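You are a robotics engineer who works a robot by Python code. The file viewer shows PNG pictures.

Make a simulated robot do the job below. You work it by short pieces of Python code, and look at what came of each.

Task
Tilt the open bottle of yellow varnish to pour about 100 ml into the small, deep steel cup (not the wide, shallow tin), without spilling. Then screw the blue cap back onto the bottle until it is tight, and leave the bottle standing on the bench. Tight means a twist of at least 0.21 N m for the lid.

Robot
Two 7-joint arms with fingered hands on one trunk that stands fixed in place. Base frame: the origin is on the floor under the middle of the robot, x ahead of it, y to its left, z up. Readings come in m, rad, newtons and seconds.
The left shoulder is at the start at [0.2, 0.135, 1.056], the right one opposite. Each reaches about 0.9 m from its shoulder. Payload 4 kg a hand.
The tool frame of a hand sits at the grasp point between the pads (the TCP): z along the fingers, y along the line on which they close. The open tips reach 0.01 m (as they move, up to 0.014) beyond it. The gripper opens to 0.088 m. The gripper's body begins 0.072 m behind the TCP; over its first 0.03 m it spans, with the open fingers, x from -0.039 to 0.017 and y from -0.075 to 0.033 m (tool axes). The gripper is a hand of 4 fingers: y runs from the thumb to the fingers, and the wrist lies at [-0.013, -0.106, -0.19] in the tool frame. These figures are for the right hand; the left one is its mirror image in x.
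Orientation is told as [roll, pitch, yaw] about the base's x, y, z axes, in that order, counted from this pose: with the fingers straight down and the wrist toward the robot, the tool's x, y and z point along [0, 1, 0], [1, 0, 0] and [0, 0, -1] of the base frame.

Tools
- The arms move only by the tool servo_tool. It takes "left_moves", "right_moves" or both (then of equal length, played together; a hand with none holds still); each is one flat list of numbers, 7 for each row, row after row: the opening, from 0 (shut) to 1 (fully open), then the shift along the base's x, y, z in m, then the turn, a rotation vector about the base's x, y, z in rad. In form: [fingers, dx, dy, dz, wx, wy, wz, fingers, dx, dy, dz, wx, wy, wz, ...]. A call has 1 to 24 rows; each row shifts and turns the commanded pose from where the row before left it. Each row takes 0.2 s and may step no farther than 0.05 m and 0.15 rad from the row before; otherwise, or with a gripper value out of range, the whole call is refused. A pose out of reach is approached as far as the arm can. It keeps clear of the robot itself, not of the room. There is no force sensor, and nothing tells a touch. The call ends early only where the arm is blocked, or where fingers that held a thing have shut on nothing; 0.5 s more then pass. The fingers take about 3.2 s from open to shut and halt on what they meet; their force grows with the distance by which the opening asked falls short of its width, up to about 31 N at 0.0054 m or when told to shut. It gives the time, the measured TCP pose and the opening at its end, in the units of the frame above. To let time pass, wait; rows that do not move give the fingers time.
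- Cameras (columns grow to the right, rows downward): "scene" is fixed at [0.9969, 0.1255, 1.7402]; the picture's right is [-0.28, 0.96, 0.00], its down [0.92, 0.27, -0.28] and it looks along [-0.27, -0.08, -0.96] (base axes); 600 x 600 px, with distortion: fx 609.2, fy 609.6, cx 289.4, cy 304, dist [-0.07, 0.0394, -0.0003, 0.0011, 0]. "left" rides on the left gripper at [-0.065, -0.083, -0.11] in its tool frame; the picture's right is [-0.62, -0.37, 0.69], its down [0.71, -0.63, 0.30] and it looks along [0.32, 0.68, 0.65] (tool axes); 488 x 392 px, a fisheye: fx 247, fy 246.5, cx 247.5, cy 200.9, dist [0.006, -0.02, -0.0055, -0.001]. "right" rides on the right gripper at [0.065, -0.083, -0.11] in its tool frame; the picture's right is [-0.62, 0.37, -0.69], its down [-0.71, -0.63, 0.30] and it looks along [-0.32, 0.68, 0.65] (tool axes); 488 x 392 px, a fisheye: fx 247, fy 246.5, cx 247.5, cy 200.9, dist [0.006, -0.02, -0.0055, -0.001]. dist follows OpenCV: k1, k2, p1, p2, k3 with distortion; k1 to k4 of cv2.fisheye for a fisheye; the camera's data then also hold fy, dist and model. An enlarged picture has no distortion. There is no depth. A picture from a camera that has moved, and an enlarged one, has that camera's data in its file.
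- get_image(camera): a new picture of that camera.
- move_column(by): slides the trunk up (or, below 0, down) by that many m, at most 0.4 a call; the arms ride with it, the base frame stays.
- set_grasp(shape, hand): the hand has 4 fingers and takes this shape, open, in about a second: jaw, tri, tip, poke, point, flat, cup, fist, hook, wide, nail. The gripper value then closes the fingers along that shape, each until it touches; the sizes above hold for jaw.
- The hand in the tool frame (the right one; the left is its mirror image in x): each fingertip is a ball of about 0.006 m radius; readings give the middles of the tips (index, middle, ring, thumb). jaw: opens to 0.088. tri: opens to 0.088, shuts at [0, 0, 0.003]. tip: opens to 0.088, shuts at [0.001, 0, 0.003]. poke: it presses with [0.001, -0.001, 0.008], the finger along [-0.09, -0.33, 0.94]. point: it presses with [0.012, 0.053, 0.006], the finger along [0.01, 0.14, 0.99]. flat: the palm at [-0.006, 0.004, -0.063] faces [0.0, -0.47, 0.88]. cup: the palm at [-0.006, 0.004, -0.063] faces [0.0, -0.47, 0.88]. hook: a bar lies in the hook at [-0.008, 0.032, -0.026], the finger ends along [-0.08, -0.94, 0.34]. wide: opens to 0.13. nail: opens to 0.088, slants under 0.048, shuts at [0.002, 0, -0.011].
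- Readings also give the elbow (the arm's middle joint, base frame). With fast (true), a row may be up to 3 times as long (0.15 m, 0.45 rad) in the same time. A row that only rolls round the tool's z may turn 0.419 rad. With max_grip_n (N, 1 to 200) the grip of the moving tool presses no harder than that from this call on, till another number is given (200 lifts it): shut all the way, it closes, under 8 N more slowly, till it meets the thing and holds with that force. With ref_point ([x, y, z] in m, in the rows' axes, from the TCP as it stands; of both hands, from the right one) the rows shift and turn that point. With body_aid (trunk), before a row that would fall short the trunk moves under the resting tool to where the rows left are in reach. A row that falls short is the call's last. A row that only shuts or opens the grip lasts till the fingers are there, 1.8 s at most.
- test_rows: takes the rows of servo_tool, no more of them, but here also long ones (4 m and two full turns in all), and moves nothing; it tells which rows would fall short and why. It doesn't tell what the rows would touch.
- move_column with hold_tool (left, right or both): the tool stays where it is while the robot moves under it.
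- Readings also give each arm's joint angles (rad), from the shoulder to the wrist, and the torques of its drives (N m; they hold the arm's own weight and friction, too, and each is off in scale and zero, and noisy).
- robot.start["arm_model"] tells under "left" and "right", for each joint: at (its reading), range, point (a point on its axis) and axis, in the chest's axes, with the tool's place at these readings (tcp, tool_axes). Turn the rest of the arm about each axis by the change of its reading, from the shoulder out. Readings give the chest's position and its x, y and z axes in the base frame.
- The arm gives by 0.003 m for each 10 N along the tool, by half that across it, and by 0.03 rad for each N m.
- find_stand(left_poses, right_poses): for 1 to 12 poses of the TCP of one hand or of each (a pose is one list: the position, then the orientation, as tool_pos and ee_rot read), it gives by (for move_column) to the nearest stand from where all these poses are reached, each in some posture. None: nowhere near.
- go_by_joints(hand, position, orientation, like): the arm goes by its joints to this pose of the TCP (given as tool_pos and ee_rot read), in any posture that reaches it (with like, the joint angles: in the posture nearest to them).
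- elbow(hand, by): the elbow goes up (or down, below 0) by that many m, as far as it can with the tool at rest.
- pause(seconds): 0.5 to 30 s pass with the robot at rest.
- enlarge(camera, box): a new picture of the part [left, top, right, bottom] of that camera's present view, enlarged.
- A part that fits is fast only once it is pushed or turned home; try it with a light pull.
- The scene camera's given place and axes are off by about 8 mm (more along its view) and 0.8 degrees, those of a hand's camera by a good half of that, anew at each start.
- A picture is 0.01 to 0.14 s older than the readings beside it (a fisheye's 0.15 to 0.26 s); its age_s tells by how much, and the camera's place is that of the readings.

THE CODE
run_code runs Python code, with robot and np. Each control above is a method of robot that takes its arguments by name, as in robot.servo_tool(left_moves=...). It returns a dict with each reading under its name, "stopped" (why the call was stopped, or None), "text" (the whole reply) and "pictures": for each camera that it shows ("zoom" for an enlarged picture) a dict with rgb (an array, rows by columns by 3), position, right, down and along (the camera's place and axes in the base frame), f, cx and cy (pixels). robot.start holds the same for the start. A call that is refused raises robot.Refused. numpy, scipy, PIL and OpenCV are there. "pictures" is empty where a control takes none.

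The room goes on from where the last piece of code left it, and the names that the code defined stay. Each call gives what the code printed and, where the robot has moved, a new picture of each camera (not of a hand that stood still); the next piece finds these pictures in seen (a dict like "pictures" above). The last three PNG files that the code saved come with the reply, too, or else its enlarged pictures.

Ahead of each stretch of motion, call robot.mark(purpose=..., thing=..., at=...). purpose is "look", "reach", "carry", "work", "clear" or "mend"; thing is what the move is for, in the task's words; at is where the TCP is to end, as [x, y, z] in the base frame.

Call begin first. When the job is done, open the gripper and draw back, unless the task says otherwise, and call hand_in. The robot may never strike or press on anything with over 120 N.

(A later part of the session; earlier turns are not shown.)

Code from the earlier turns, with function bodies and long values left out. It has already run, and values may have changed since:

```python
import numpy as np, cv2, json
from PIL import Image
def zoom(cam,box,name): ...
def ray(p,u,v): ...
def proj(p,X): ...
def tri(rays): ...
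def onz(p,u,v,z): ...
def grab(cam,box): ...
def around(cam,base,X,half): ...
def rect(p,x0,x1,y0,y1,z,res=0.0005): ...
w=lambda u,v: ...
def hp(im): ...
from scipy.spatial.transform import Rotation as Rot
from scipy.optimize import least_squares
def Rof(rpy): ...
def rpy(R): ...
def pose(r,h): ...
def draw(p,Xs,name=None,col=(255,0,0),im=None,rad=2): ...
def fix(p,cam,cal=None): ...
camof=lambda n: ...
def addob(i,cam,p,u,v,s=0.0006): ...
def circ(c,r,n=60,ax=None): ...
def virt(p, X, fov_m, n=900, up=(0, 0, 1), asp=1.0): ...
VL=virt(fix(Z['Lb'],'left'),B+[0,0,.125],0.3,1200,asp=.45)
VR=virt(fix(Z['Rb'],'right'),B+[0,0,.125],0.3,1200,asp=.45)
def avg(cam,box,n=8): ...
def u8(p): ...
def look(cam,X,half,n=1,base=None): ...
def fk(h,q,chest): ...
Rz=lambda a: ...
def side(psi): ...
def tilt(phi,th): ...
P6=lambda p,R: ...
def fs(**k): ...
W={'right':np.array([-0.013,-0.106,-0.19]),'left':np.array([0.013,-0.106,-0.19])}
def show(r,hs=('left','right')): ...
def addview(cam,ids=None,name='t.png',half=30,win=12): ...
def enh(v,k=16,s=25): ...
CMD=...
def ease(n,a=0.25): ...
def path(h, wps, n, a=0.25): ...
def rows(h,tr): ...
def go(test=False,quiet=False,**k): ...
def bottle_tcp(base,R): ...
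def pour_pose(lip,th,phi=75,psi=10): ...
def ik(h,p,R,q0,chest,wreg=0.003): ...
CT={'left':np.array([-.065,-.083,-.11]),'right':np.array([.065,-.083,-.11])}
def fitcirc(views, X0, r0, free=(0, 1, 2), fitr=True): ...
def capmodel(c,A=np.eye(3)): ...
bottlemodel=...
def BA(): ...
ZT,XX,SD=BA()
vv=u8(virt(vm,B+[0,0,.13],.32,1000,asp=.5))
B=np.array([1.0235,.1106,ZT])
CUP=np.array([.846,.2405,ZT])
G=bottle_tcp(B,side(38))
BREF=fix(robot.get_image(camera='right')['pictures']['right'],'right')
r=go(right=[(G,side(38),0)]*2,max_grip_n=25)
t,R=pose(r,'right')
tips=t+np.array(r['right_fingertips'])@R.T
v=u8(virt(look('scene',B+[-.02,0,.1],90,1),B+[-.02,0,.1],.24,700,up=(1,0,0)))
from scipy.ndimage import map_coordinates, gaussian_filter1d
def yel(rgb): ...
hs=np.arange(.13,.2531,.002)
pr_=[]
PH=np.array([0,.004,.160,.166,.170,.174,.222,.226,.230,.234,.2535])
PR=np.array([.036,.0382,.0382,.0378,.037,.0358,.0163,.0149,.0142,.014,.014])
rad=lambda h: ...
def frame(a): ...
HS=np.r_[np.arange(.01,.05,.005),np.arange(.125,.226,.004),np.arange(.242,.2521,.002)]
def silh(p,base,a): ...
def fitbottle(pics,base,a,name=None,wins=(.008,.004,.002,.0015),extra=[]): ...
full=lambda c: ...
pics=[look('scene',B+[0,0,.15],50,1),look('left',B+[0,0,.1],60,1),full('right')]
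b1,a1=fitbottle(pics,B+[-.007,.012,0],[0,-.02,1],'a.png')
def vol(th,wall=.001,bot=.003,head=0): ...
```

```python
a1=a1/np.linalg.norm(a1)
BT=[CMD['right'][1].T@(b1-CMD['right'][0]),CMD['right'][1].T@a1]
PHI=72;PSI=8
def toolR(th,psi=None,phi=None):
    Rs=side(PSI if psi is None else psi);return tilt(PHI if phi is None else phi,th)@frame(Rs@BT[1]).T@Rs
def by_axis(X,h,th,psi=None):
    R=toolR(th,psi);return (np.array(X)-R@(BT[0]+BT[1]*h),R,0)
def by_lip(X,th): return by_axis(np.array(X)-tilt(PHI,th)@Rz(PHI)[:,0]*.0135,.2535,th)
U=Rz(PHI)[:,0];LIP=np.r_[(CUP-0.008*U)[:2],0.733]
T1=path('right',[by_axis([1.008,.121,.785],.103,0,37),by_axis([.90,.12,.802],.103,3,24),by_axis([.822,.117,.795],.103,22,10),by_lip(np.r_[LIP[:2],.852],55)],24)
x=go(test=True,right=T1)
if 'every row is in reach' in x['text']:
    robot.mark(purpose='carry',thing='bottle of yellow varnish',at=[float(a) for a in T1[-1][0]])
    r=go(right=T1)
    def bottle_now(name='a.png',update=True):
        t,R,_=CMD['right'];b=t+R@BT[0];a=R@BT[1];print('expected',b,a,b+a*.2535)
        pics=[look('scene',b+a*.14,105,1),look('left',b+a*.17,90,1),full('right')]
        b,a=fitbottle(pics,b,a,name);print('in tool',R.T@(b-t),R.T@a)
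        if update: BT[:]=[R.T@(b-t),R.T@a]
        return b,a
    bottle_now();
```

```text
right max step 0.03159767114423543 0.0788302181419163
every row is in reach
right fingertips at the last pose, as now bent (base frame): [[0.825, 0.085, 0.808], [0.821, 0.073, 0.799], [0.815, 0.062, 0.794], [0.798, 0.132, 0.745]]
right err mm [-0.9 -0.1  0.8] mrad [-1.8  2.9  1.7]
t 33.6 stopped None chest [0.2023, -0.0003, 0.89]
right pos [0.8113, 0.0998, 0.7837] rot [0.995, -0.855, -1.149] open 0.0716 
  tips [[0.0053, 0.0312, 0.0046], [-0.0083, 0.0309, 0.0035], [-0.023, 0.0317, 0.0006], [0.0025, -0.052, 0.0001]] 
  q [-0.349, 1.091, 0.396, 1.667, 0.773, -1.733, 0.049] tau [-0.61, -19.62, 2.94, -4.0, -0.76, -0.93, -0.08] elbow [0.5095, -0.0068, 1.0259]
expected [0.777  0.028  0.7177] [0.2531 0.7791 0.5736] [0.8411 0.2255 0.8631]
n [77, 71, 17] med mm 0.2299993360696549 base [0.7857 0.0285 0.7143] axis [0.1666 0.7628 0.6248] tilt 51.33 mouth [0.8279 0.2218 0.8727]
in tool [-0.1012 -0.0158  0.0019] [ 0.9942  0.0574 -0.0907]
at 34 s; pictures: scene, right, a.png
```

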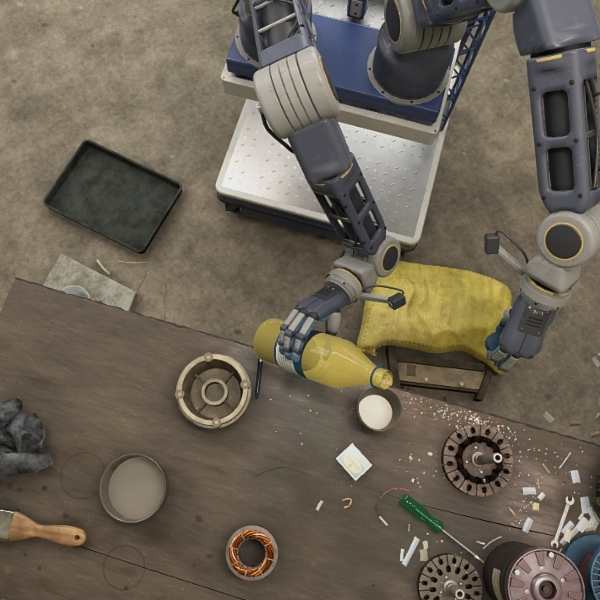

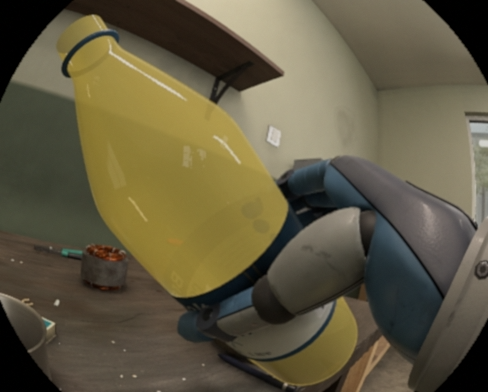

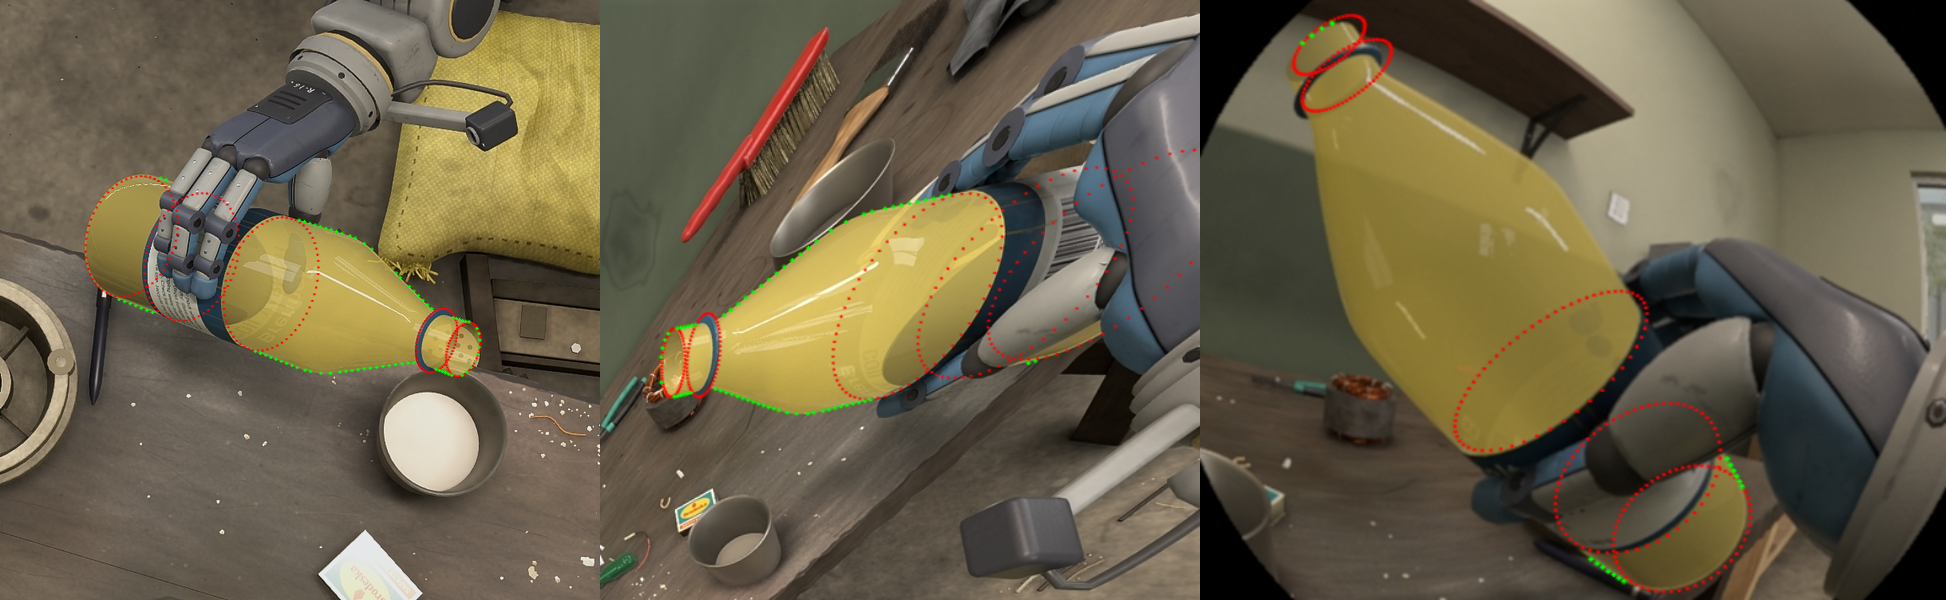

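```python
import inspect
def yel(rgb):
    rgb=rgb.astype(np.float32);s=(rgb[...,0]+rgb[...,1])/2;return np.clip(((s-rgb[...,2])/(s+15)-0.2)*250,-10,100)
pr1=full('right')
t,R,_=CMD['right'];b=t+R@BT[0];a=R@BT[1]
b_,a_=fitbottle([pr1],b,a,'b.png');print('right only',R.T@(b_-t),R.T@a_)
b_,a_=fitbottle([pics[2]],b1,a1);print('right only, at grasp',side(38).T@(b_-G),side(38).T@a_)
b_,a_=fitbottle([BREF],B,[0,0,1]);print('right only, before grasp',b_-B)
bottle_now(update=False)
x=robot.get_image(camera='right');print(x['text'][:600]);print(x['pictures']['right']['position']-R@CT['right']-t)
```

```text
n [80] med mm 0.10039093094298643 base [0.7847 0.0306 0.7136] axis [0.186  0.7614 0.621 ] tilt 51.61 mouth [0.8318 0.2236 0.8711]
right only [-0.1002 -0.0179  0.0011] [ 0.9956  0.0606 -0.0711]
n [81] med mm 0.06780660351720859 base [1.0107 0.1217 0.6515] axis [ 0.041  -0.0144  0.9991] tilt 2.49 mouth [1.0211 0.1181 0.9048]
right only, at grasp [-0.1016 -0.0167 -0.0113] [0.9991 0.0366 0.0234]
n [80] med mm 0.07040930584935459 base [1.0223 0.1114 0.6526] axis [ 0.0197 -0.0007  0.9998] tilt 1.13 mouth [1.0273 0.1112 0.906 ]
right only, before grasp [-0.0012  0.0008  0.0025]
expected [0.7857 0.0285 0.7143] [0.1666 0.7628 0.6248] [0.8279 0.2218 0.8727]
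n [76, 73, 22] med mm 0.3438056232155834 base [0.7858 0.0299 0.7137] axis [0.1653 0.758  0.631 ] tilt 50.88 mouth [0.8277 0.2221 0.8737]
in tool [-0.1004 -0.0172  0.0021] [ 0.9935  0.0647 -0.094 ]
taken
[ 0.0005 -0.0015  0.0007]
at 34 s; pictures: b.png, a.png
```

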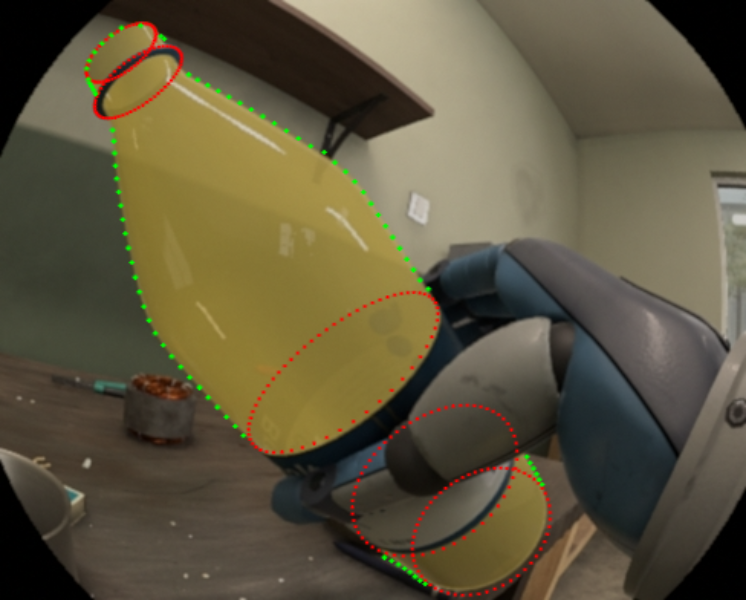

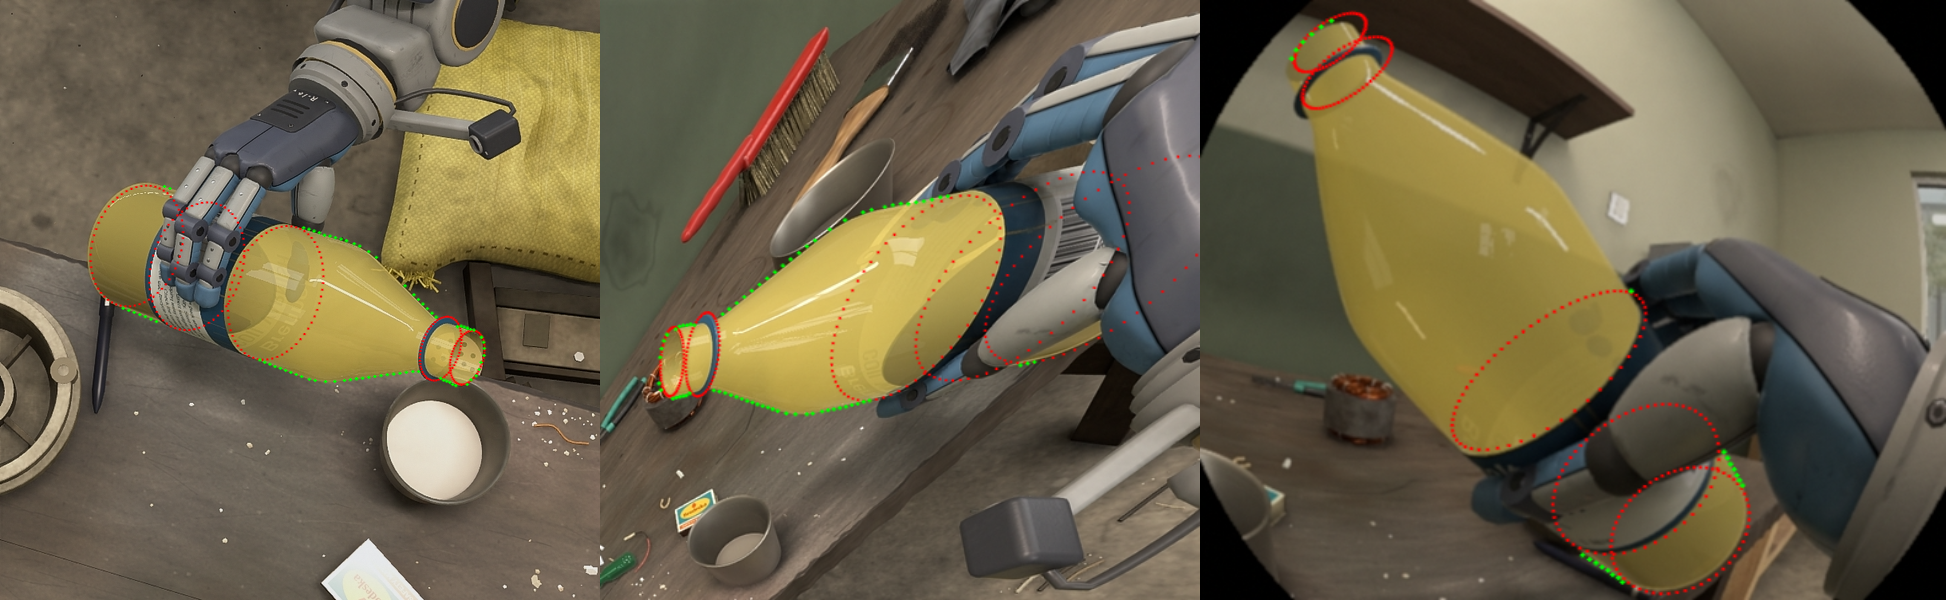

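```python
def yel(rgb): rgb=rgb.astype(np.float32);return (rgb[...,0]+rgb[...,1])/2-rgb[...,2]
q=np.array(r['right_joint angles']);ch=np.array(r['chest position'])
for PHI,PSI in ((74,8),(74,0),(74,-6),(74,-12),(74,-16)):
    U=Rz(PHI)[:,0];LIP=np.r_[(CUP-0.008*U)[:2],0.733];print('PHI,PSI',PHI,PSI,'delta',PSI-PHI+90)
    sq=[by_lip(np.r_[LIP[:2],z],th) for th,z in ((70,.805),(82,.762),(90,.735),(96,.733))]
    for p,R,_ in sq:
        qq,e=ik('right',p,R,q,ch);print('  ',p.round(3),qq.round(2),round(e,4),'wrist',(p+R@W['right']).round(3),'cam',(p+R@CT['right']).round(3))
    print('  ',robot.test_rows(right_moves=[float(a) for a in rows('right',sq).ravel()])['text'].split('\n')[0])
```

```text
PHI,PSI 74 8 delta 24
   [0.813 0.086 0.772] [-0.34  1.12  0.38  1.66  0.74 -1.75 -0.26] 0.0 wrist [0.606 0.151 0.753] cam [0.709 0.197 0.761]
   [0.812 0.083 0.76 ] [-0.34  1.14  0.37  1.67  0.68 -1.76 -0.45] 0.0 wrist [0.604 0.143 0.741] cam [0.707 0.19  0.733]
   [0.812 0.084 0.755] [-0.34  1.15  0.36  1.67  0.65 -1.76 -0.58] 0.0 wrist [0.603 0.142 0.736] cam [0.706 0.187 0.717]
   [0.813 0.087 0.768] [-0.34  1.11  0.36  1.68  0.64 -1.73 -0.69] 0.0 wrist [0.603 0.143 0.75 ] cam [0.706 0.186 0.724]
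   every row is in reach
PHI,PSI 74 0 delta 16
   [0.812 0.086 0.773] [-0.36  1.2   0.38  1.58  0.7  -1.89 -0.26] 0.0 wrist [0.612 0.159 0.726] cam [0.716 0.201 0.745]
   [0.811 0.083 0.762] [-0.35  1.21  0.36  1.61  0.62 -1.9  -0.45] 0.0 wrist [0.608 0.146 0.713] cam [0.713 0.191 0.717]
   [0.811 0.084 0.756] [-0.34  1.22  0.35  1.62  0.57 -1.89 -0.57] 0.0 wrist [0.607 0.141 0.707] cam [0.712 0.185 0.701]
   [0.812 0.087 0.77 ] [-0.34  1.18  0.35  1.64  0.54 -1.87 -0.68] 0.0 wrist [0.606 0.139 0.721] cam [0.711 0.183 0.708]
   every row is in reach
PHI,PSI 74 -6 delta 10
   [0.811 0.086 0.774] [-0.37  1.26  0.37  1.51  0.67 -1.99 -0.27] 0.0 wrist [0.619 0.164 0.707] cam [0.723 0.204 0.734]
   [0.81  0.083 0.763] [-0.35  1.27  0.35  1.55  0.57 -1.99 -0.45] 0.0 wrist [0.614 0.148 0.692] cam [0.719 0.191 0.706]
   [0.811 0.084 0.757] [-0.35  1.28  0.34  1.56  0.5  -1.98 -0.58] 0.0 wrist [0.612 0.14  0.686] cam [0.717 0.184 0.69 ]
   [0.811 0.087 0.771] [-0.34  1.23  0.34  1.6   0.47 -1.95 -0.69] 0.0 wrist [0.611 0.135 0.701] cam [0.716 0.18  0.696]
   every row is in reach
PHI,PSI 74 -12 delta 4
   [0.81  0.086 0.775] [-0.47  1.29  0.23  1.43  0.77 -2.01 -0.21] 0.0001 wrist [0.628 0.169 0.688] cam [0.73  0.205 0.724]
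   [0.809 0.083 0.764] [-0.46  1.3   0.19  1.48  0.68 -2.01 -0.36] 0.0001 wrist [0.622 0.148 0.672] cam [0.726 0.19  0.695]
   [0.81  0.085 0.758] [-0.44  1.31  0.19  1.5   0.59 -2.01 -0.49] 0.0001 wrist [0.619 0.137 0.666] cam [0.724 0.182 0.679]
   [0.811 0.088 0.772] [-0.4   1.27  0.24  1.55  0.48 -2.01 -0.63] 0.0001 wrist [0.618 0.131 0.68 ] cam [0.722 0.177 0.685]
   every row is in reach
PHI,PSI 74 -16 delta 0
   [0.809 0.086 0.775] [-0.54  1.32  0.13  1.37  0.86 -2.01 -0.16] 0.0002 wrist [0.636 0.172 0.675] cam [0.736 0.206 0.717]
   [0.809 0.083 0.764] [-0.54  1.33  0.07  1.43  0.77 -2.01 -0.3 ] 0.0002 wrist [0.629 0.148 0.659] cam [0.731 0.19  0.688]
   [0.809 0.085 0.758] [-0.52  1.33  0.07  1.46  0.68 -2.01 -0.41] 0.0002 wrist [0.625 0.136 0.653] cam [0.728 0.181 0.672]
   [0.81  0.088 0.772] [-0.49  1.29  0.1   1.51  0.58 -2.01 -0.53] 0.0002 wrist [0.623 0.128 0.667] cam [0.727 0.175 0.679]
   every row is in reach
at 34 s; pictures: scene
```

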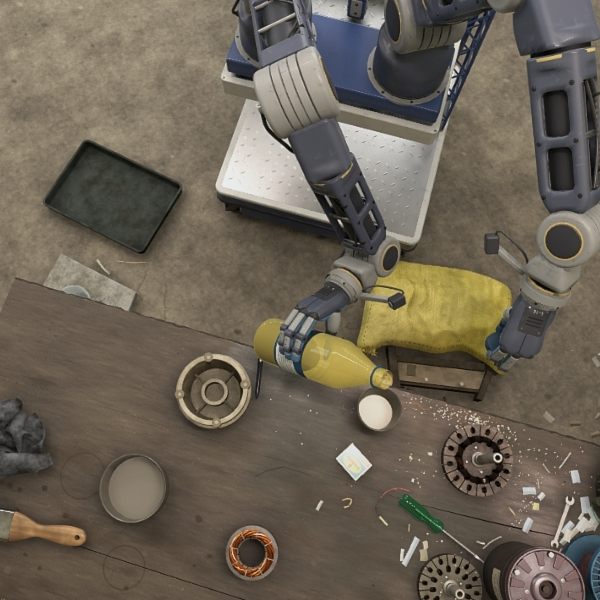

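```python
PHI,PSI=74,-4
U=Rz(PHI)[:,0];LIP=np.r_[(CUP-0.008*U)[:2],0.733]
T2=path('right',[by_lip(np.r_[LIP[:2],.79],76)],10)
robot.mark(purpose='work',thing='pour varnish into the steel cup',at=[float(a) for a in by_lip(LIP,94)[0]])
r=go(right=T2,max_grip_n=31)
b,a=bottle_now()
v=virt(look('left',b+a*.17,90,4),b+a*.17,.26,700);v2=virt(look('scene',b+a*.14,105,4),b+a*.14,.3,700,up=(1,0,0))
Image.fromarray(np.hstack([enh(v,10),enh(v2,10)])).save('b.png')
```

```text
right err mm [ 0.4  0.2 -0.5] mrad [ 3.3 -2.9  0.5]
t 36.0 stopped None chest [0.2006, 0.0001, 0.8915]
right pos [0.8111, 0.0839, 0.7739] rot [0.666, -1.289, -1.003] open 0.0716 
  tips [[0.0053, 0.0312, 0.0046], [-0.008, 0.0308, 0.0055], [-0.023, 0.0317, 0.0006], [0.0016, -0.0508, 0.0014]] 
  q [-0.538, 1.185, 0.103, 1.567, 0.86, -1.831, -0.202] tau [-0.57, -20.22, 0.61, -4.31, -0.51, -0.99, -0.03] elbow [0.4941, 0.0443, 0.9922]
expected [ 0.7751 -0.0068  0.7418] [0.2674 0.9327 0.2419] [0.8429 0.2297 0.8031]
n [89, 34, 19] med mm 0.1913856566889402 base [ 0.7752 -0.0079  0.7374] axis [0.2648 0.9273 0.2646] tilt 74.65 mouth [0.8423 0.2272 0.8045]
in tool [-0.103  -0.0197  0.0032] [ 0.9921  0.0801 -0.0965]
at 36 s; pictures: scene, right, a.png, b.png
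```

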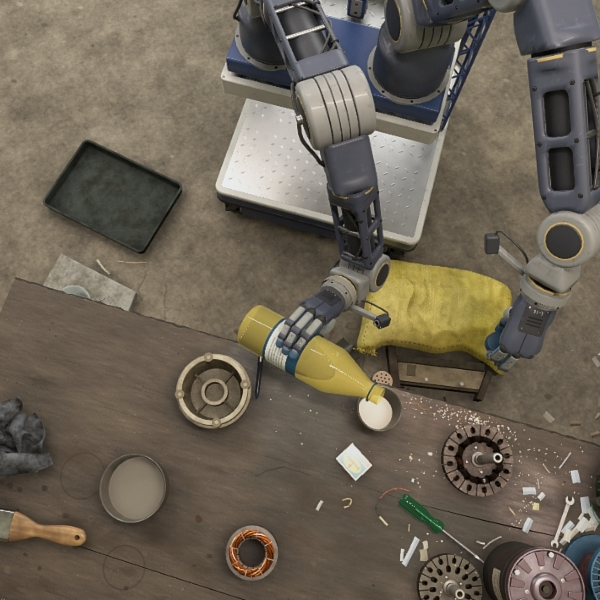

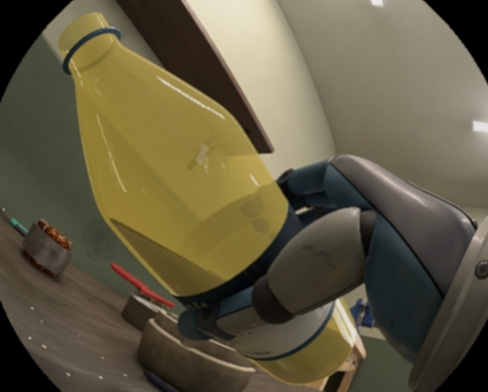

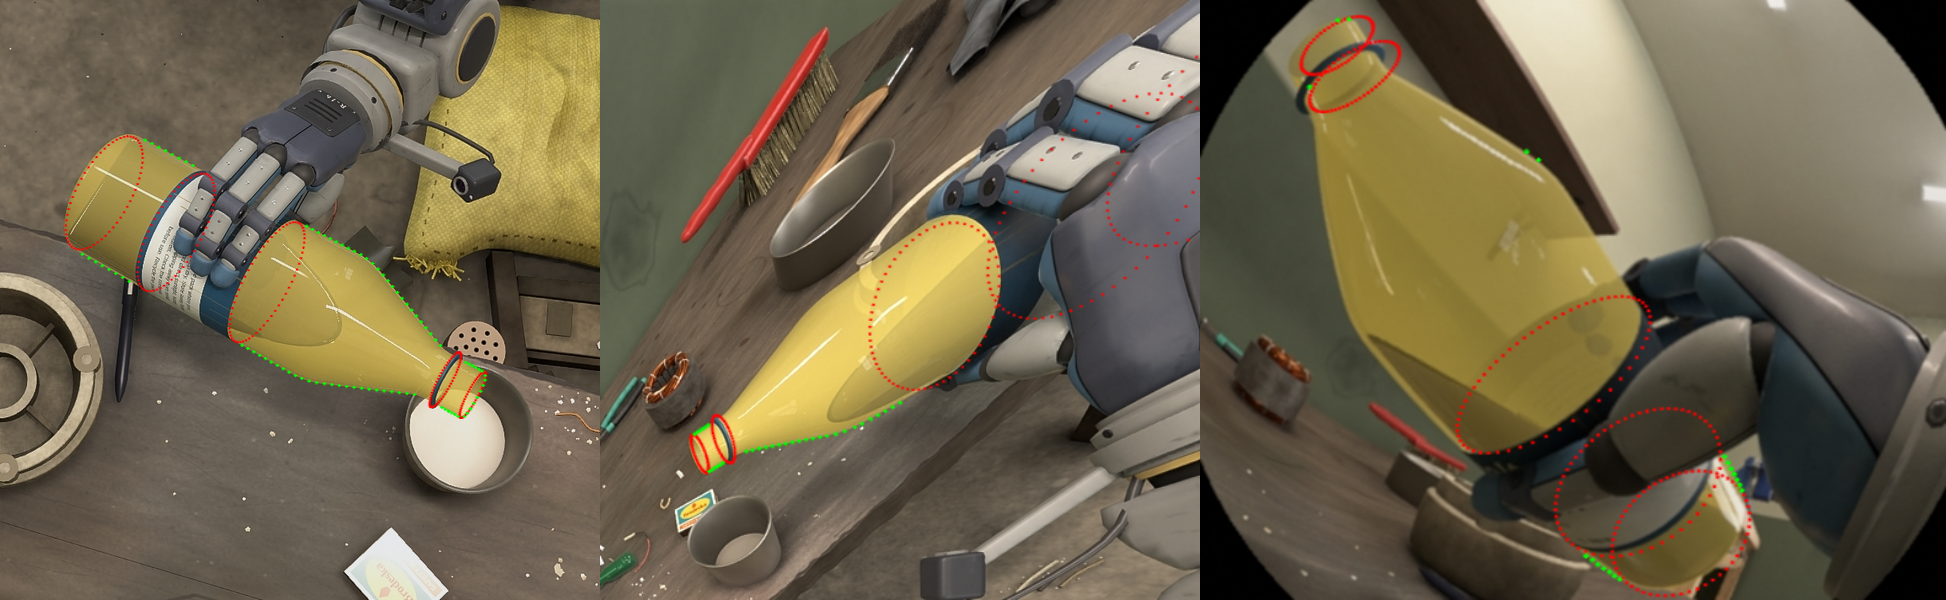

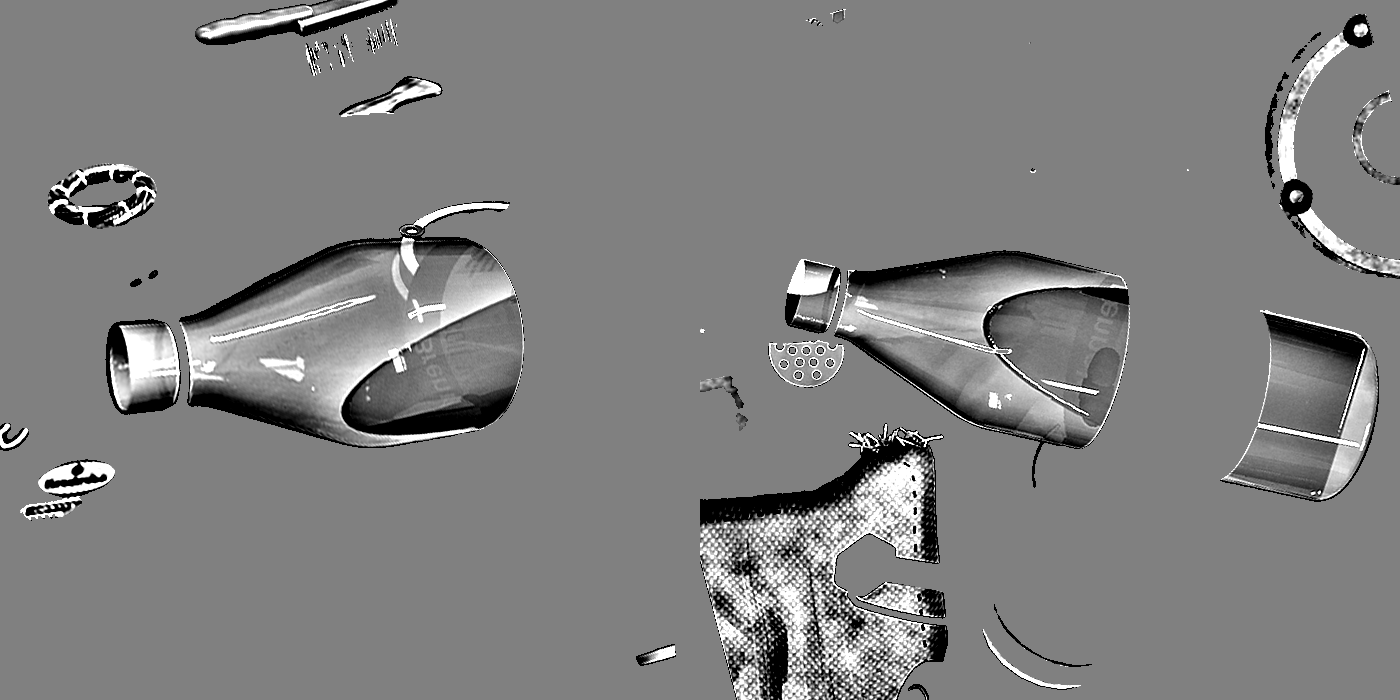

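```python
def yelA(rgb): rgb=rgb.astype(np.float32);return (rgb[...,0]+rgb[...,1])/2-rgb[...,2]
def yelN(rgb):
    rgb=rgb.astype(np.float32);s=(rgb[...,0]+rgb[...,1])/2;return np.clip(((s-rgb[...,2])/(s+15)-0.2)*250,-10,100)
RT=[np.array([-0.1002,-0.0179,0.0011]),np.array([0.9956,0.0606,-0.0711])]
def right_only(name=None):
    global yel
    t,R,_=CMD['right'];yel=yelN
    b_,a_=fitbottle([full('right')],t+R@RT[0],R@RT[1],name);yel=yelA;RT[:]=[R.T@(b_-t),R.T@a_];print('right only',RT)
def bottle_now(name='a.png',update=True,hl=.17):
    t,R,_=CMD['right'];b=t+R@BT[0];a=R@BT[1];print('expected',b,a,b+a*.2535)
    pics=[look('scene',b+a*.13,100,1),look('left',b+a*hl,75,1)]
    b,a=fitbottle(pics,b,a,name,wins=(.008,.005,.003,.002,.0015));print('in tool',R.T@(b-t),R.T@a)
    if update: BT[:]=[R.T@(b-t),R.T@a]
    return b,a
right_only();b,a=bottle_now()
def waterline(b,a,z,wall=.001):
    up=np.array([0,0,1.])-a[2]*a;s=np.linalg.norm(up);up/=s;e=np.cross(a,up);h=np.arange(.003,.2535,.0002);rr=rad(h)-wall;x=(z-b[2]-h*a[2])/s
    xc=np.clip(x/rr,-1,1);V=(rr**2*(np.arccos(-xc)+xc*np.sqrt(1-xc*xc))).sum()*.0002*1e6
    k=np.nonzero(np.abs(x)<rr)[0][::-1][::8];P=[b+a*h[i]+up*x[i]+sg*e*np.sqrt(rr[i]**2-x[i]**2) for i in k for sg in (1,-1)];return np.array(P),V
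from scipy.optimize import brentq
def zforV(b,a,V): return brentq(lambda z:waterline(b,a,z)[1]-V,.6,1)
ims=[]
for vv_ in (v,v2):
    im=enh(vv_,6)
    for V,c in ((170,(255,0,0)),(200,(0,200,0)),(230,(0,0,255))): im=draw(vv_,waterline(b,a,zforV(b,a,V))[0],im=im,col=c,rad=.6)
    ims.append(cv2.resize(im[200:520,200:700],None,fx=2,fy=2))
Image.fromarray(np.hstack(ims)).save('b.png')
vl=u8(virt(look('left',CUP+[0,0,.03],40,3),CUP+[0,0,.035],.1,800));vs=u8(virt(look('scene',CUP+[0,0,.03],50,3),CUP+[0,0,.035],.1,800,up=(1,0,0)))
P=np.vstack([circ(CUP+[0,0,.0625],.0365),circ(CUP+[0,0,.004],.030)])
Image.fromarray(np.hstack([draw(x,P,rad=1) for x in (vl,vs)])).save('c.png')
```

```text
n [85] med mm 0.1649019062780281 base [ 0.7758 -0.0064  0.7382] axis [0.2671 0.9319 0.2451] tilt 75.81 mouth [0.8435 0.2298 0.8004]
right only [array([-0.1013, -0.0192,  0.0032]), array([ 0.9939,  0.0607, -0.0915])]
expected [ 0.7752 -0.0079  0.7374] [0.2648 0.9273 0.2646] [0.8423 0.2272 0.8045]
n [89, 68] med mm 0.13910577097661012 base [ 0.7752 -0.0091  0.7443] axis [0.2659 0.9347 0.2361] tilt 76.34 mouth [0.8426 0.2279 0.8041]
in tool [-0.1029 -0.0129  0.0021] [ 0.9945  0.0511 -0.0915]
at 36 s; pictures: a.png, b.png, c.png
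```

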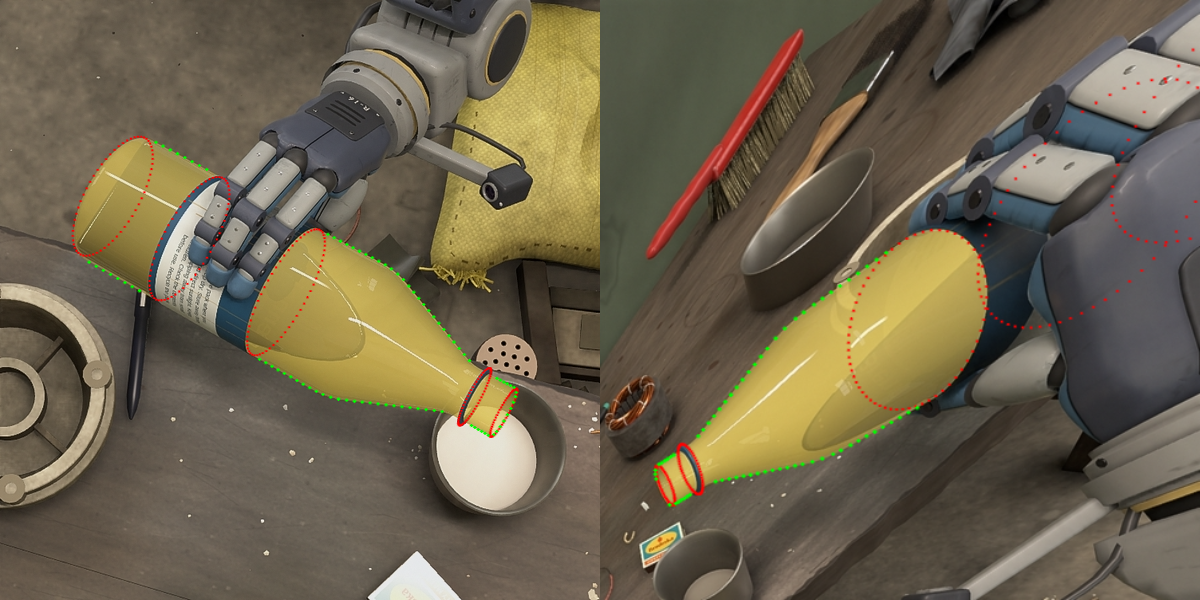

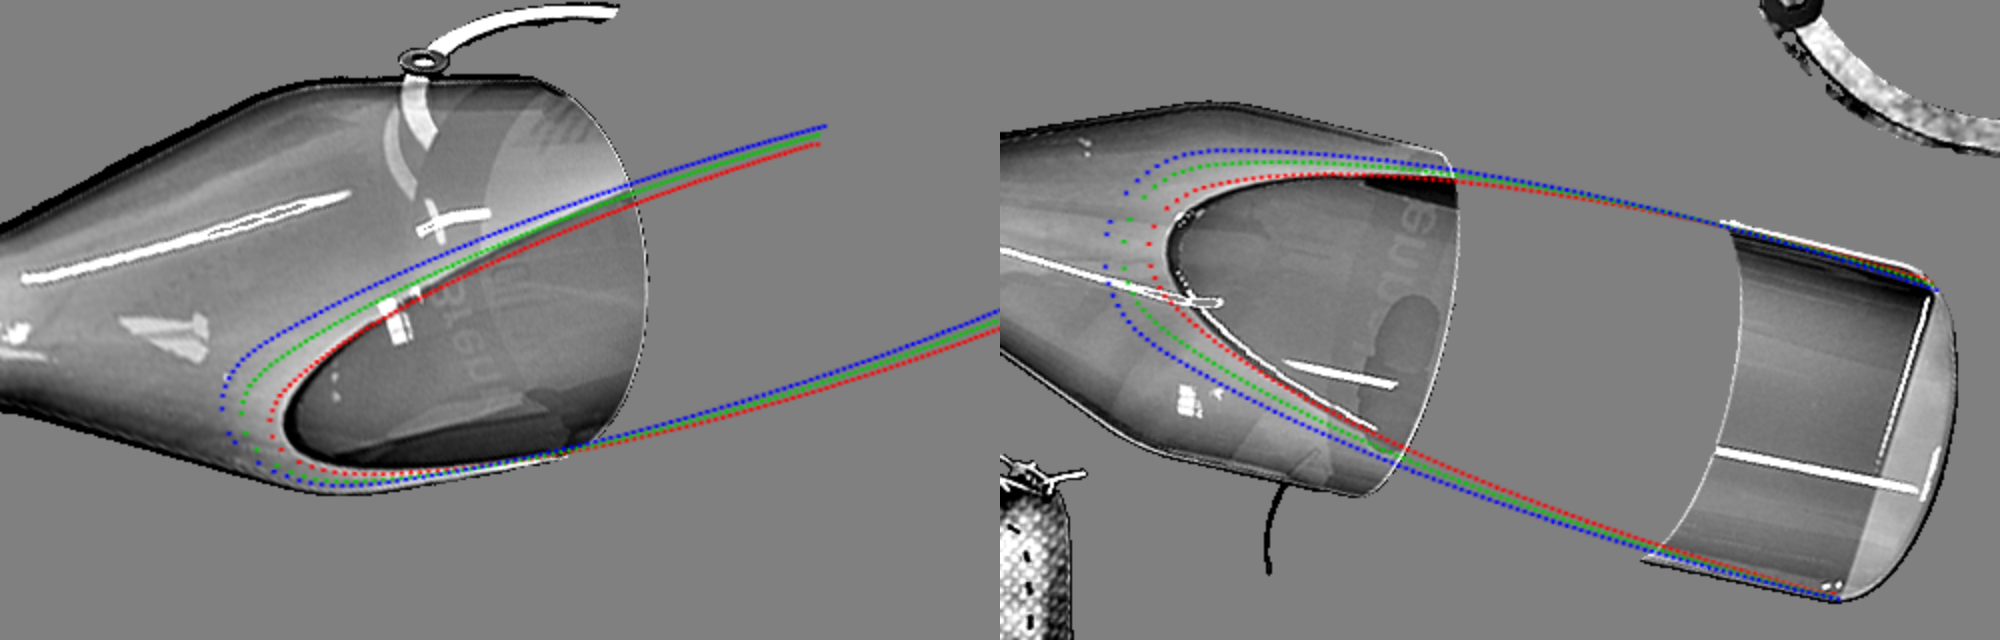

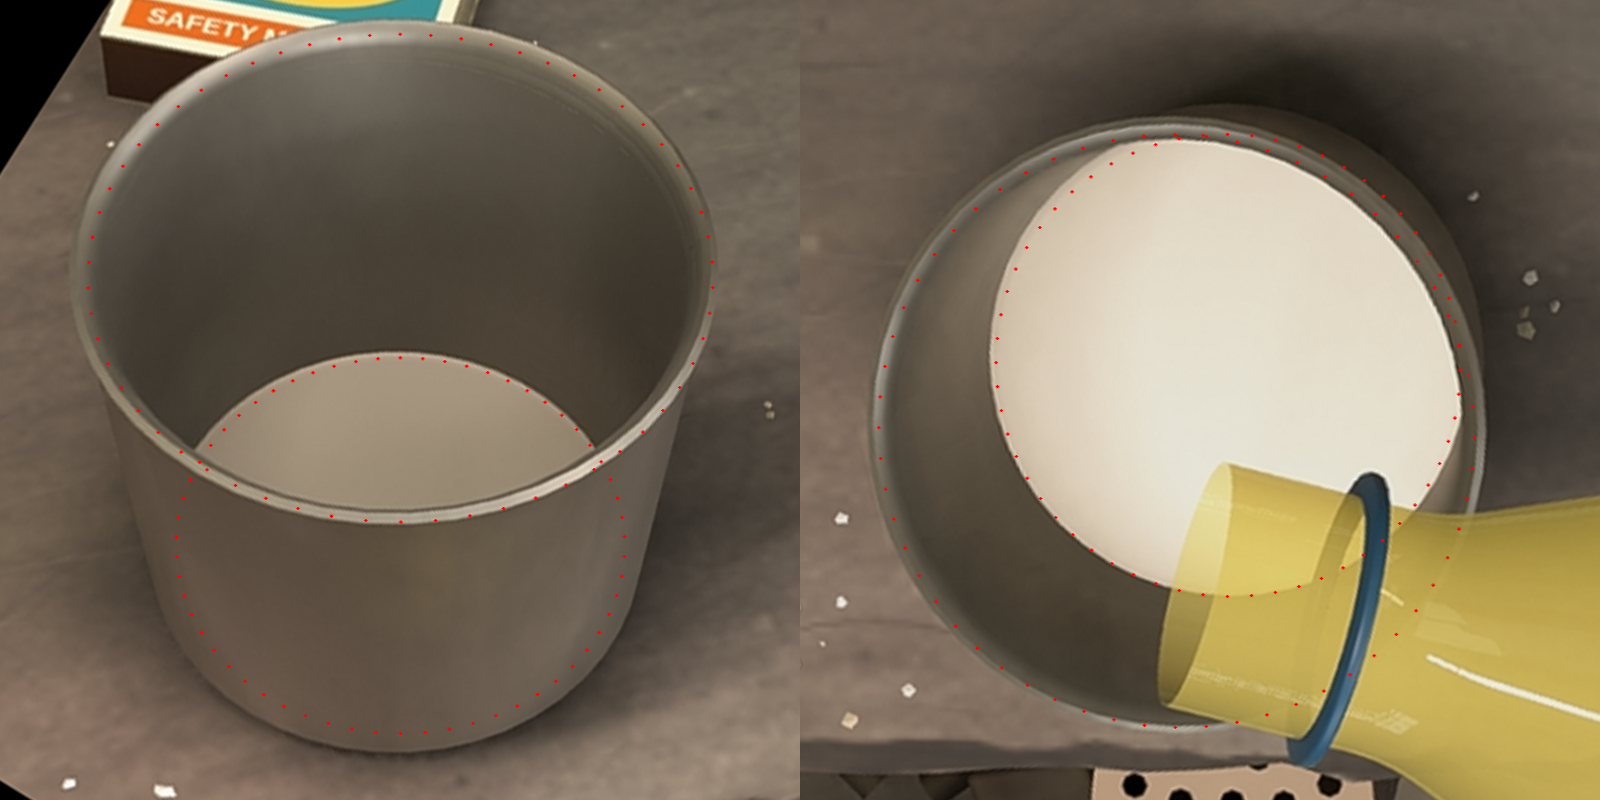

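```python
RIM=fitcirc([(vl,[(69,260),(717,265),(395,19),(400,524)],0),(vs,[(68,420),(686,420),(375,116),(375,732)],0)],CUP+[0,0,.063],.037);print(RIM)
BOT=fitcirc([(vl,[(395,351),(195,447),(595,447),(290,373),(500,373)],0),(vs,[(189,355),(420,597),(661,405),(318,144),(240,505)],0)],CUP+[0,0,.004],.03);print(BOT)
CUP=np.r_[RIM[0][:2],ZT];LIP=np.r_[(CUP-0.007*U)[:2],0.734]
r=go(right=path('right',[by_lip(LIP+[0,0,.018],85),by_lip(LIP,91)],12,a=.45))
right_only();b,a=bottle_now()
def cupview(name='c.png',lv=None):
    global vl,vs
    vl=u8(virt(look('left',CUP+[0,0,.04],42,3),CUP+[0,0,.045],.11,800));vs=u8(virt(look('scene',CUP+[0,0,.03],50,3),CUP+[0,0,.045],.11,800,up=(1,0,0)))
    Image.fromarray(np.hstack([x['rgb'] if lv is None else draw(x,lv,rad=1) for x in (vl,vs)])).save(name)
cupview()
```

```text
(array([0.847 , 0.2407, 0.7129]), np.float64(0.03790166046951686), np.float64(0.00036654852568768215))
(array([0.8468, 0.2408, 0.6535]), np.float64(0.030912263627970164), np.float64(0.00027503410443872195))
right err mm [-1.2 -0.1  0.2] mrad [2.7 0.3 3.1]
t 38.7 stopped None chest [0.2018, 0.0006, 0.889]
right pos [0.811, 0.0873, 0.7562] rot [-0.39, -1.348, 0.026] open 0.0679 
  tips [[0.0062, 0.0299, 0.0042], [-0.0098, 0.0293, 0.0049], [-0.023, 0.0297, 0.0009], [0.0055, -0.0522, -0.0001]] 
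  q [-0.613, 1.213, -0.024, 1.58, 0.84, -1.772, -0.36] tau [-0.57, -19.61, -0.42, -4.3, -0.4, -1.16, 0.03] elbow [0.4877, 0.0664, 0.9831]
n [78] med mm 0.11995370730191483 base [ 0.7767 -0.0071  0.7417] axis [0.2698 0.9625 0.0273] tilt 88.43 mouth [0.8451 0.2369 0.7486]
right only [array([-0.0993, -0.0225,  0.0046]), array([ 0.9899,  0.0936, -0.1063])]
expected [ 0.7752 -0.0095  0.7519] [ 0.2756  0.9611 -0.0175] [0.8451 0.2342 0.7475]
n [89, 76] med mm 0.14044378350197437 base [ 0.7763 -0.0087  0.7471] axis [0.2639 0.9643 0.0222] tilt 88.73 mouth [0.8432 0.2358 0.7527]
in tool [-0.1014 -0.0174  0.0038] [ 0.9899  0.0873 -0.1113]
at 39 s; pictures: scene, right, a.png, c.png
```

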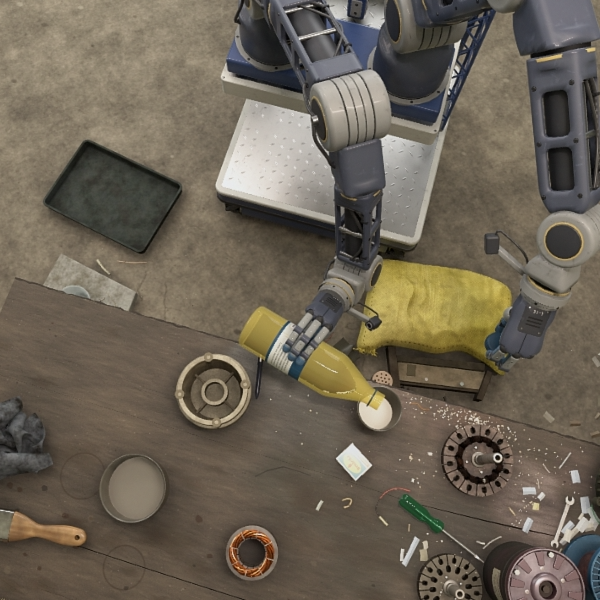

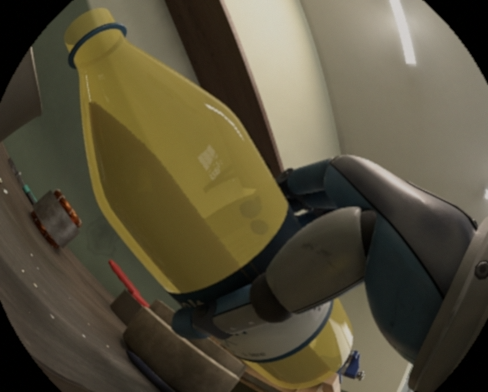

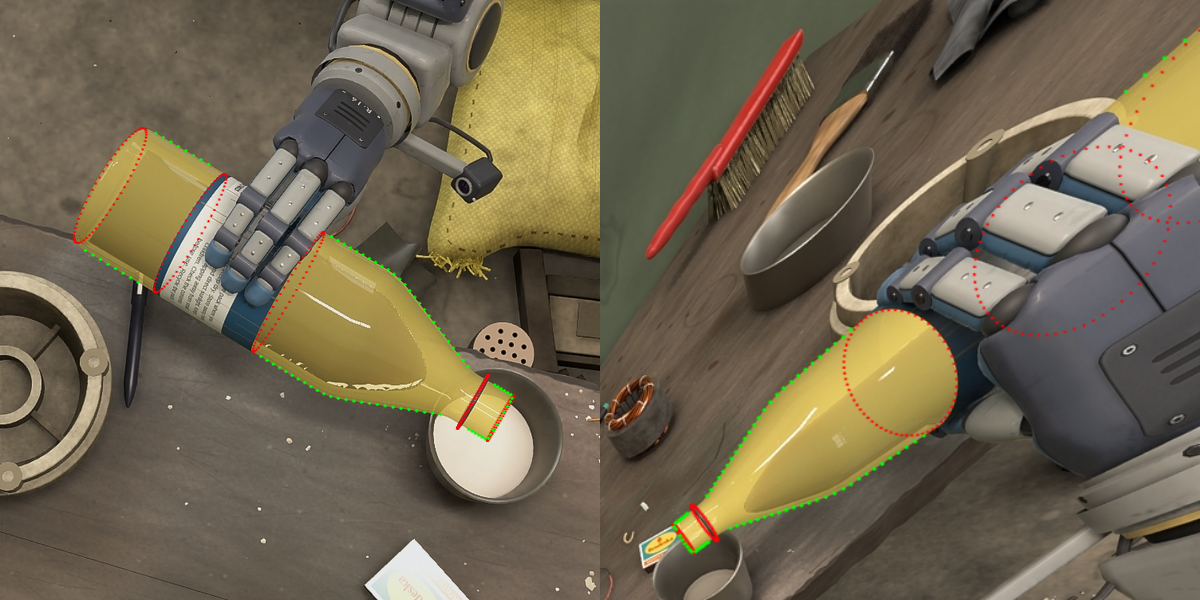

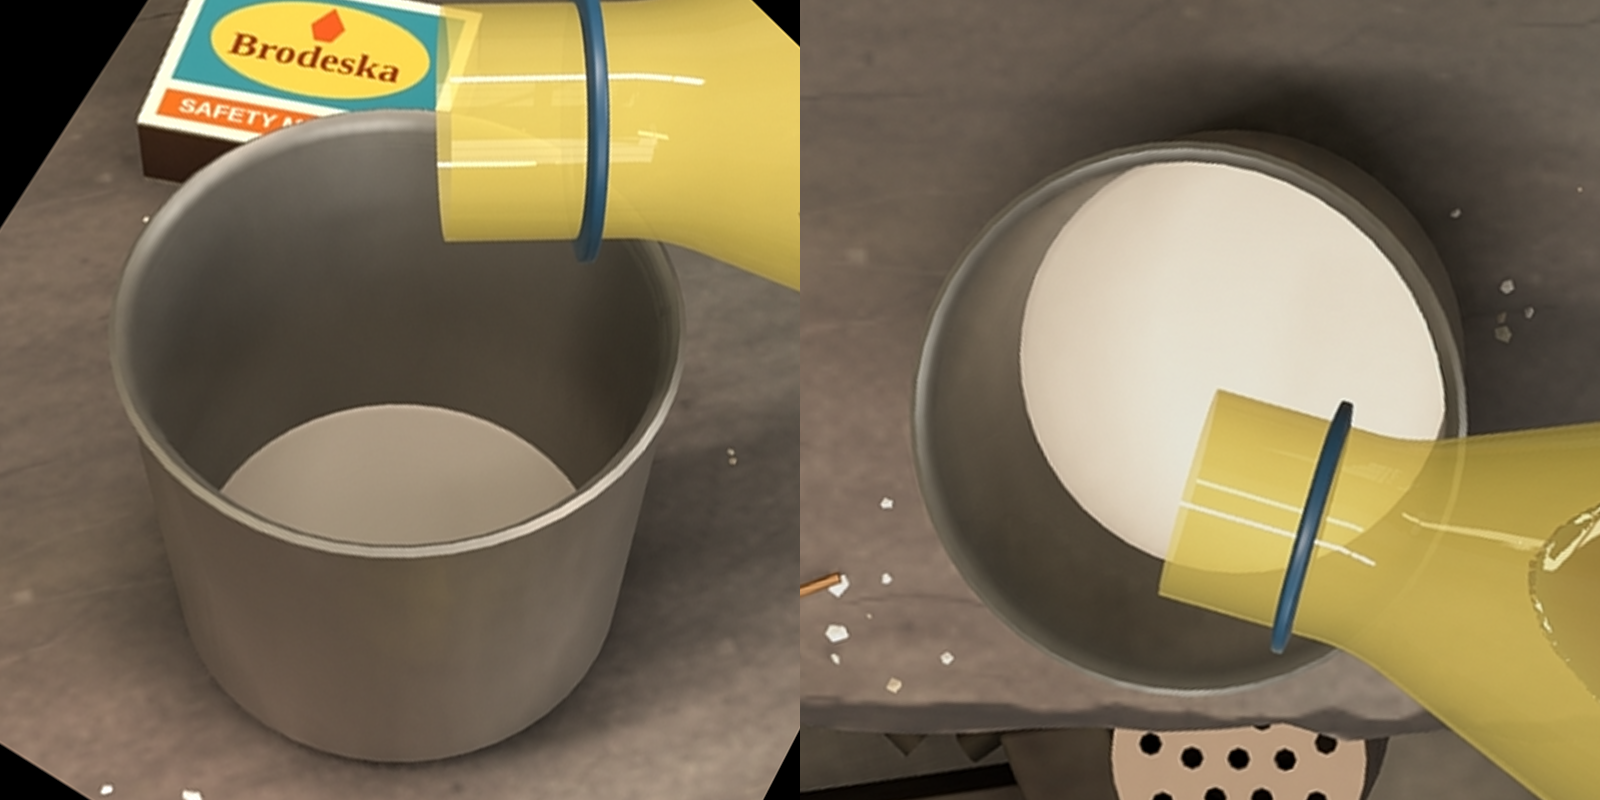

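```python
LIP=np.r_[(CUP-0.006*U)[:2],0.736]
r=go(right=path('right',[by_lip(LIP,93)],7,a=.3))
cupview();right_only();b,a=bottle_now()
```

```text
right err mm [ 0.2 -0.1  0.8] mrad [ 2.7  5.1 -0.1]
t 40.9 stopped None chest [0.2018, 0.0005, 0.889]
right pos [0.813, 0.0881, 0.7649] rot [-0.67, -1.311, 0.283] open 0.0679 
  tips [[0.0062, 0.0299, 0.0042], [-0.0098, 0.0293, 0.0049], [-0.023, 0.0297, 0.0009], [0.0055, -0.0522, -0.0001]] 
  q [-0.625, 1.19, -0.044, 1.599, 0.834, -1.747, -0.429] tau [-0.72, -19.97, -0.8, -4.01, -0.48, -1.03, -0.04] elbow [0.4795, 0.0708, 0.9888]
n [76] med mm 0.11764356679751224 base [ 0.7744 -0.007   0.7573] axis [ 0.2804  0.9583 -0.0539] tilt 93.09 mouth [0.8455 0.2359 0.7437]
right only [array([-0.1003, -0.0229,  0.0034]), array([ 0.9906,  0.0869, -0.1058])]
expected [ 0.7757 -0.0078  0.7627] [ 0.2753  0.9599 -0.0523] [0.8455 0.2356 0.7495]
n [88, 72] med mm 0.1375907541788704 base [ 0.775  -0.0079  0.7627] axis [ 0.2791  0.9586 -0.0566] tilt 93.24 mouth [0.8457 0.2351 0.7484]
in tool [-0.1018 -0.0176  0.0032] [ 0.9908  0.084  -0.1065]
at 42 s; pictures: scene, right, c.png, a.png
```

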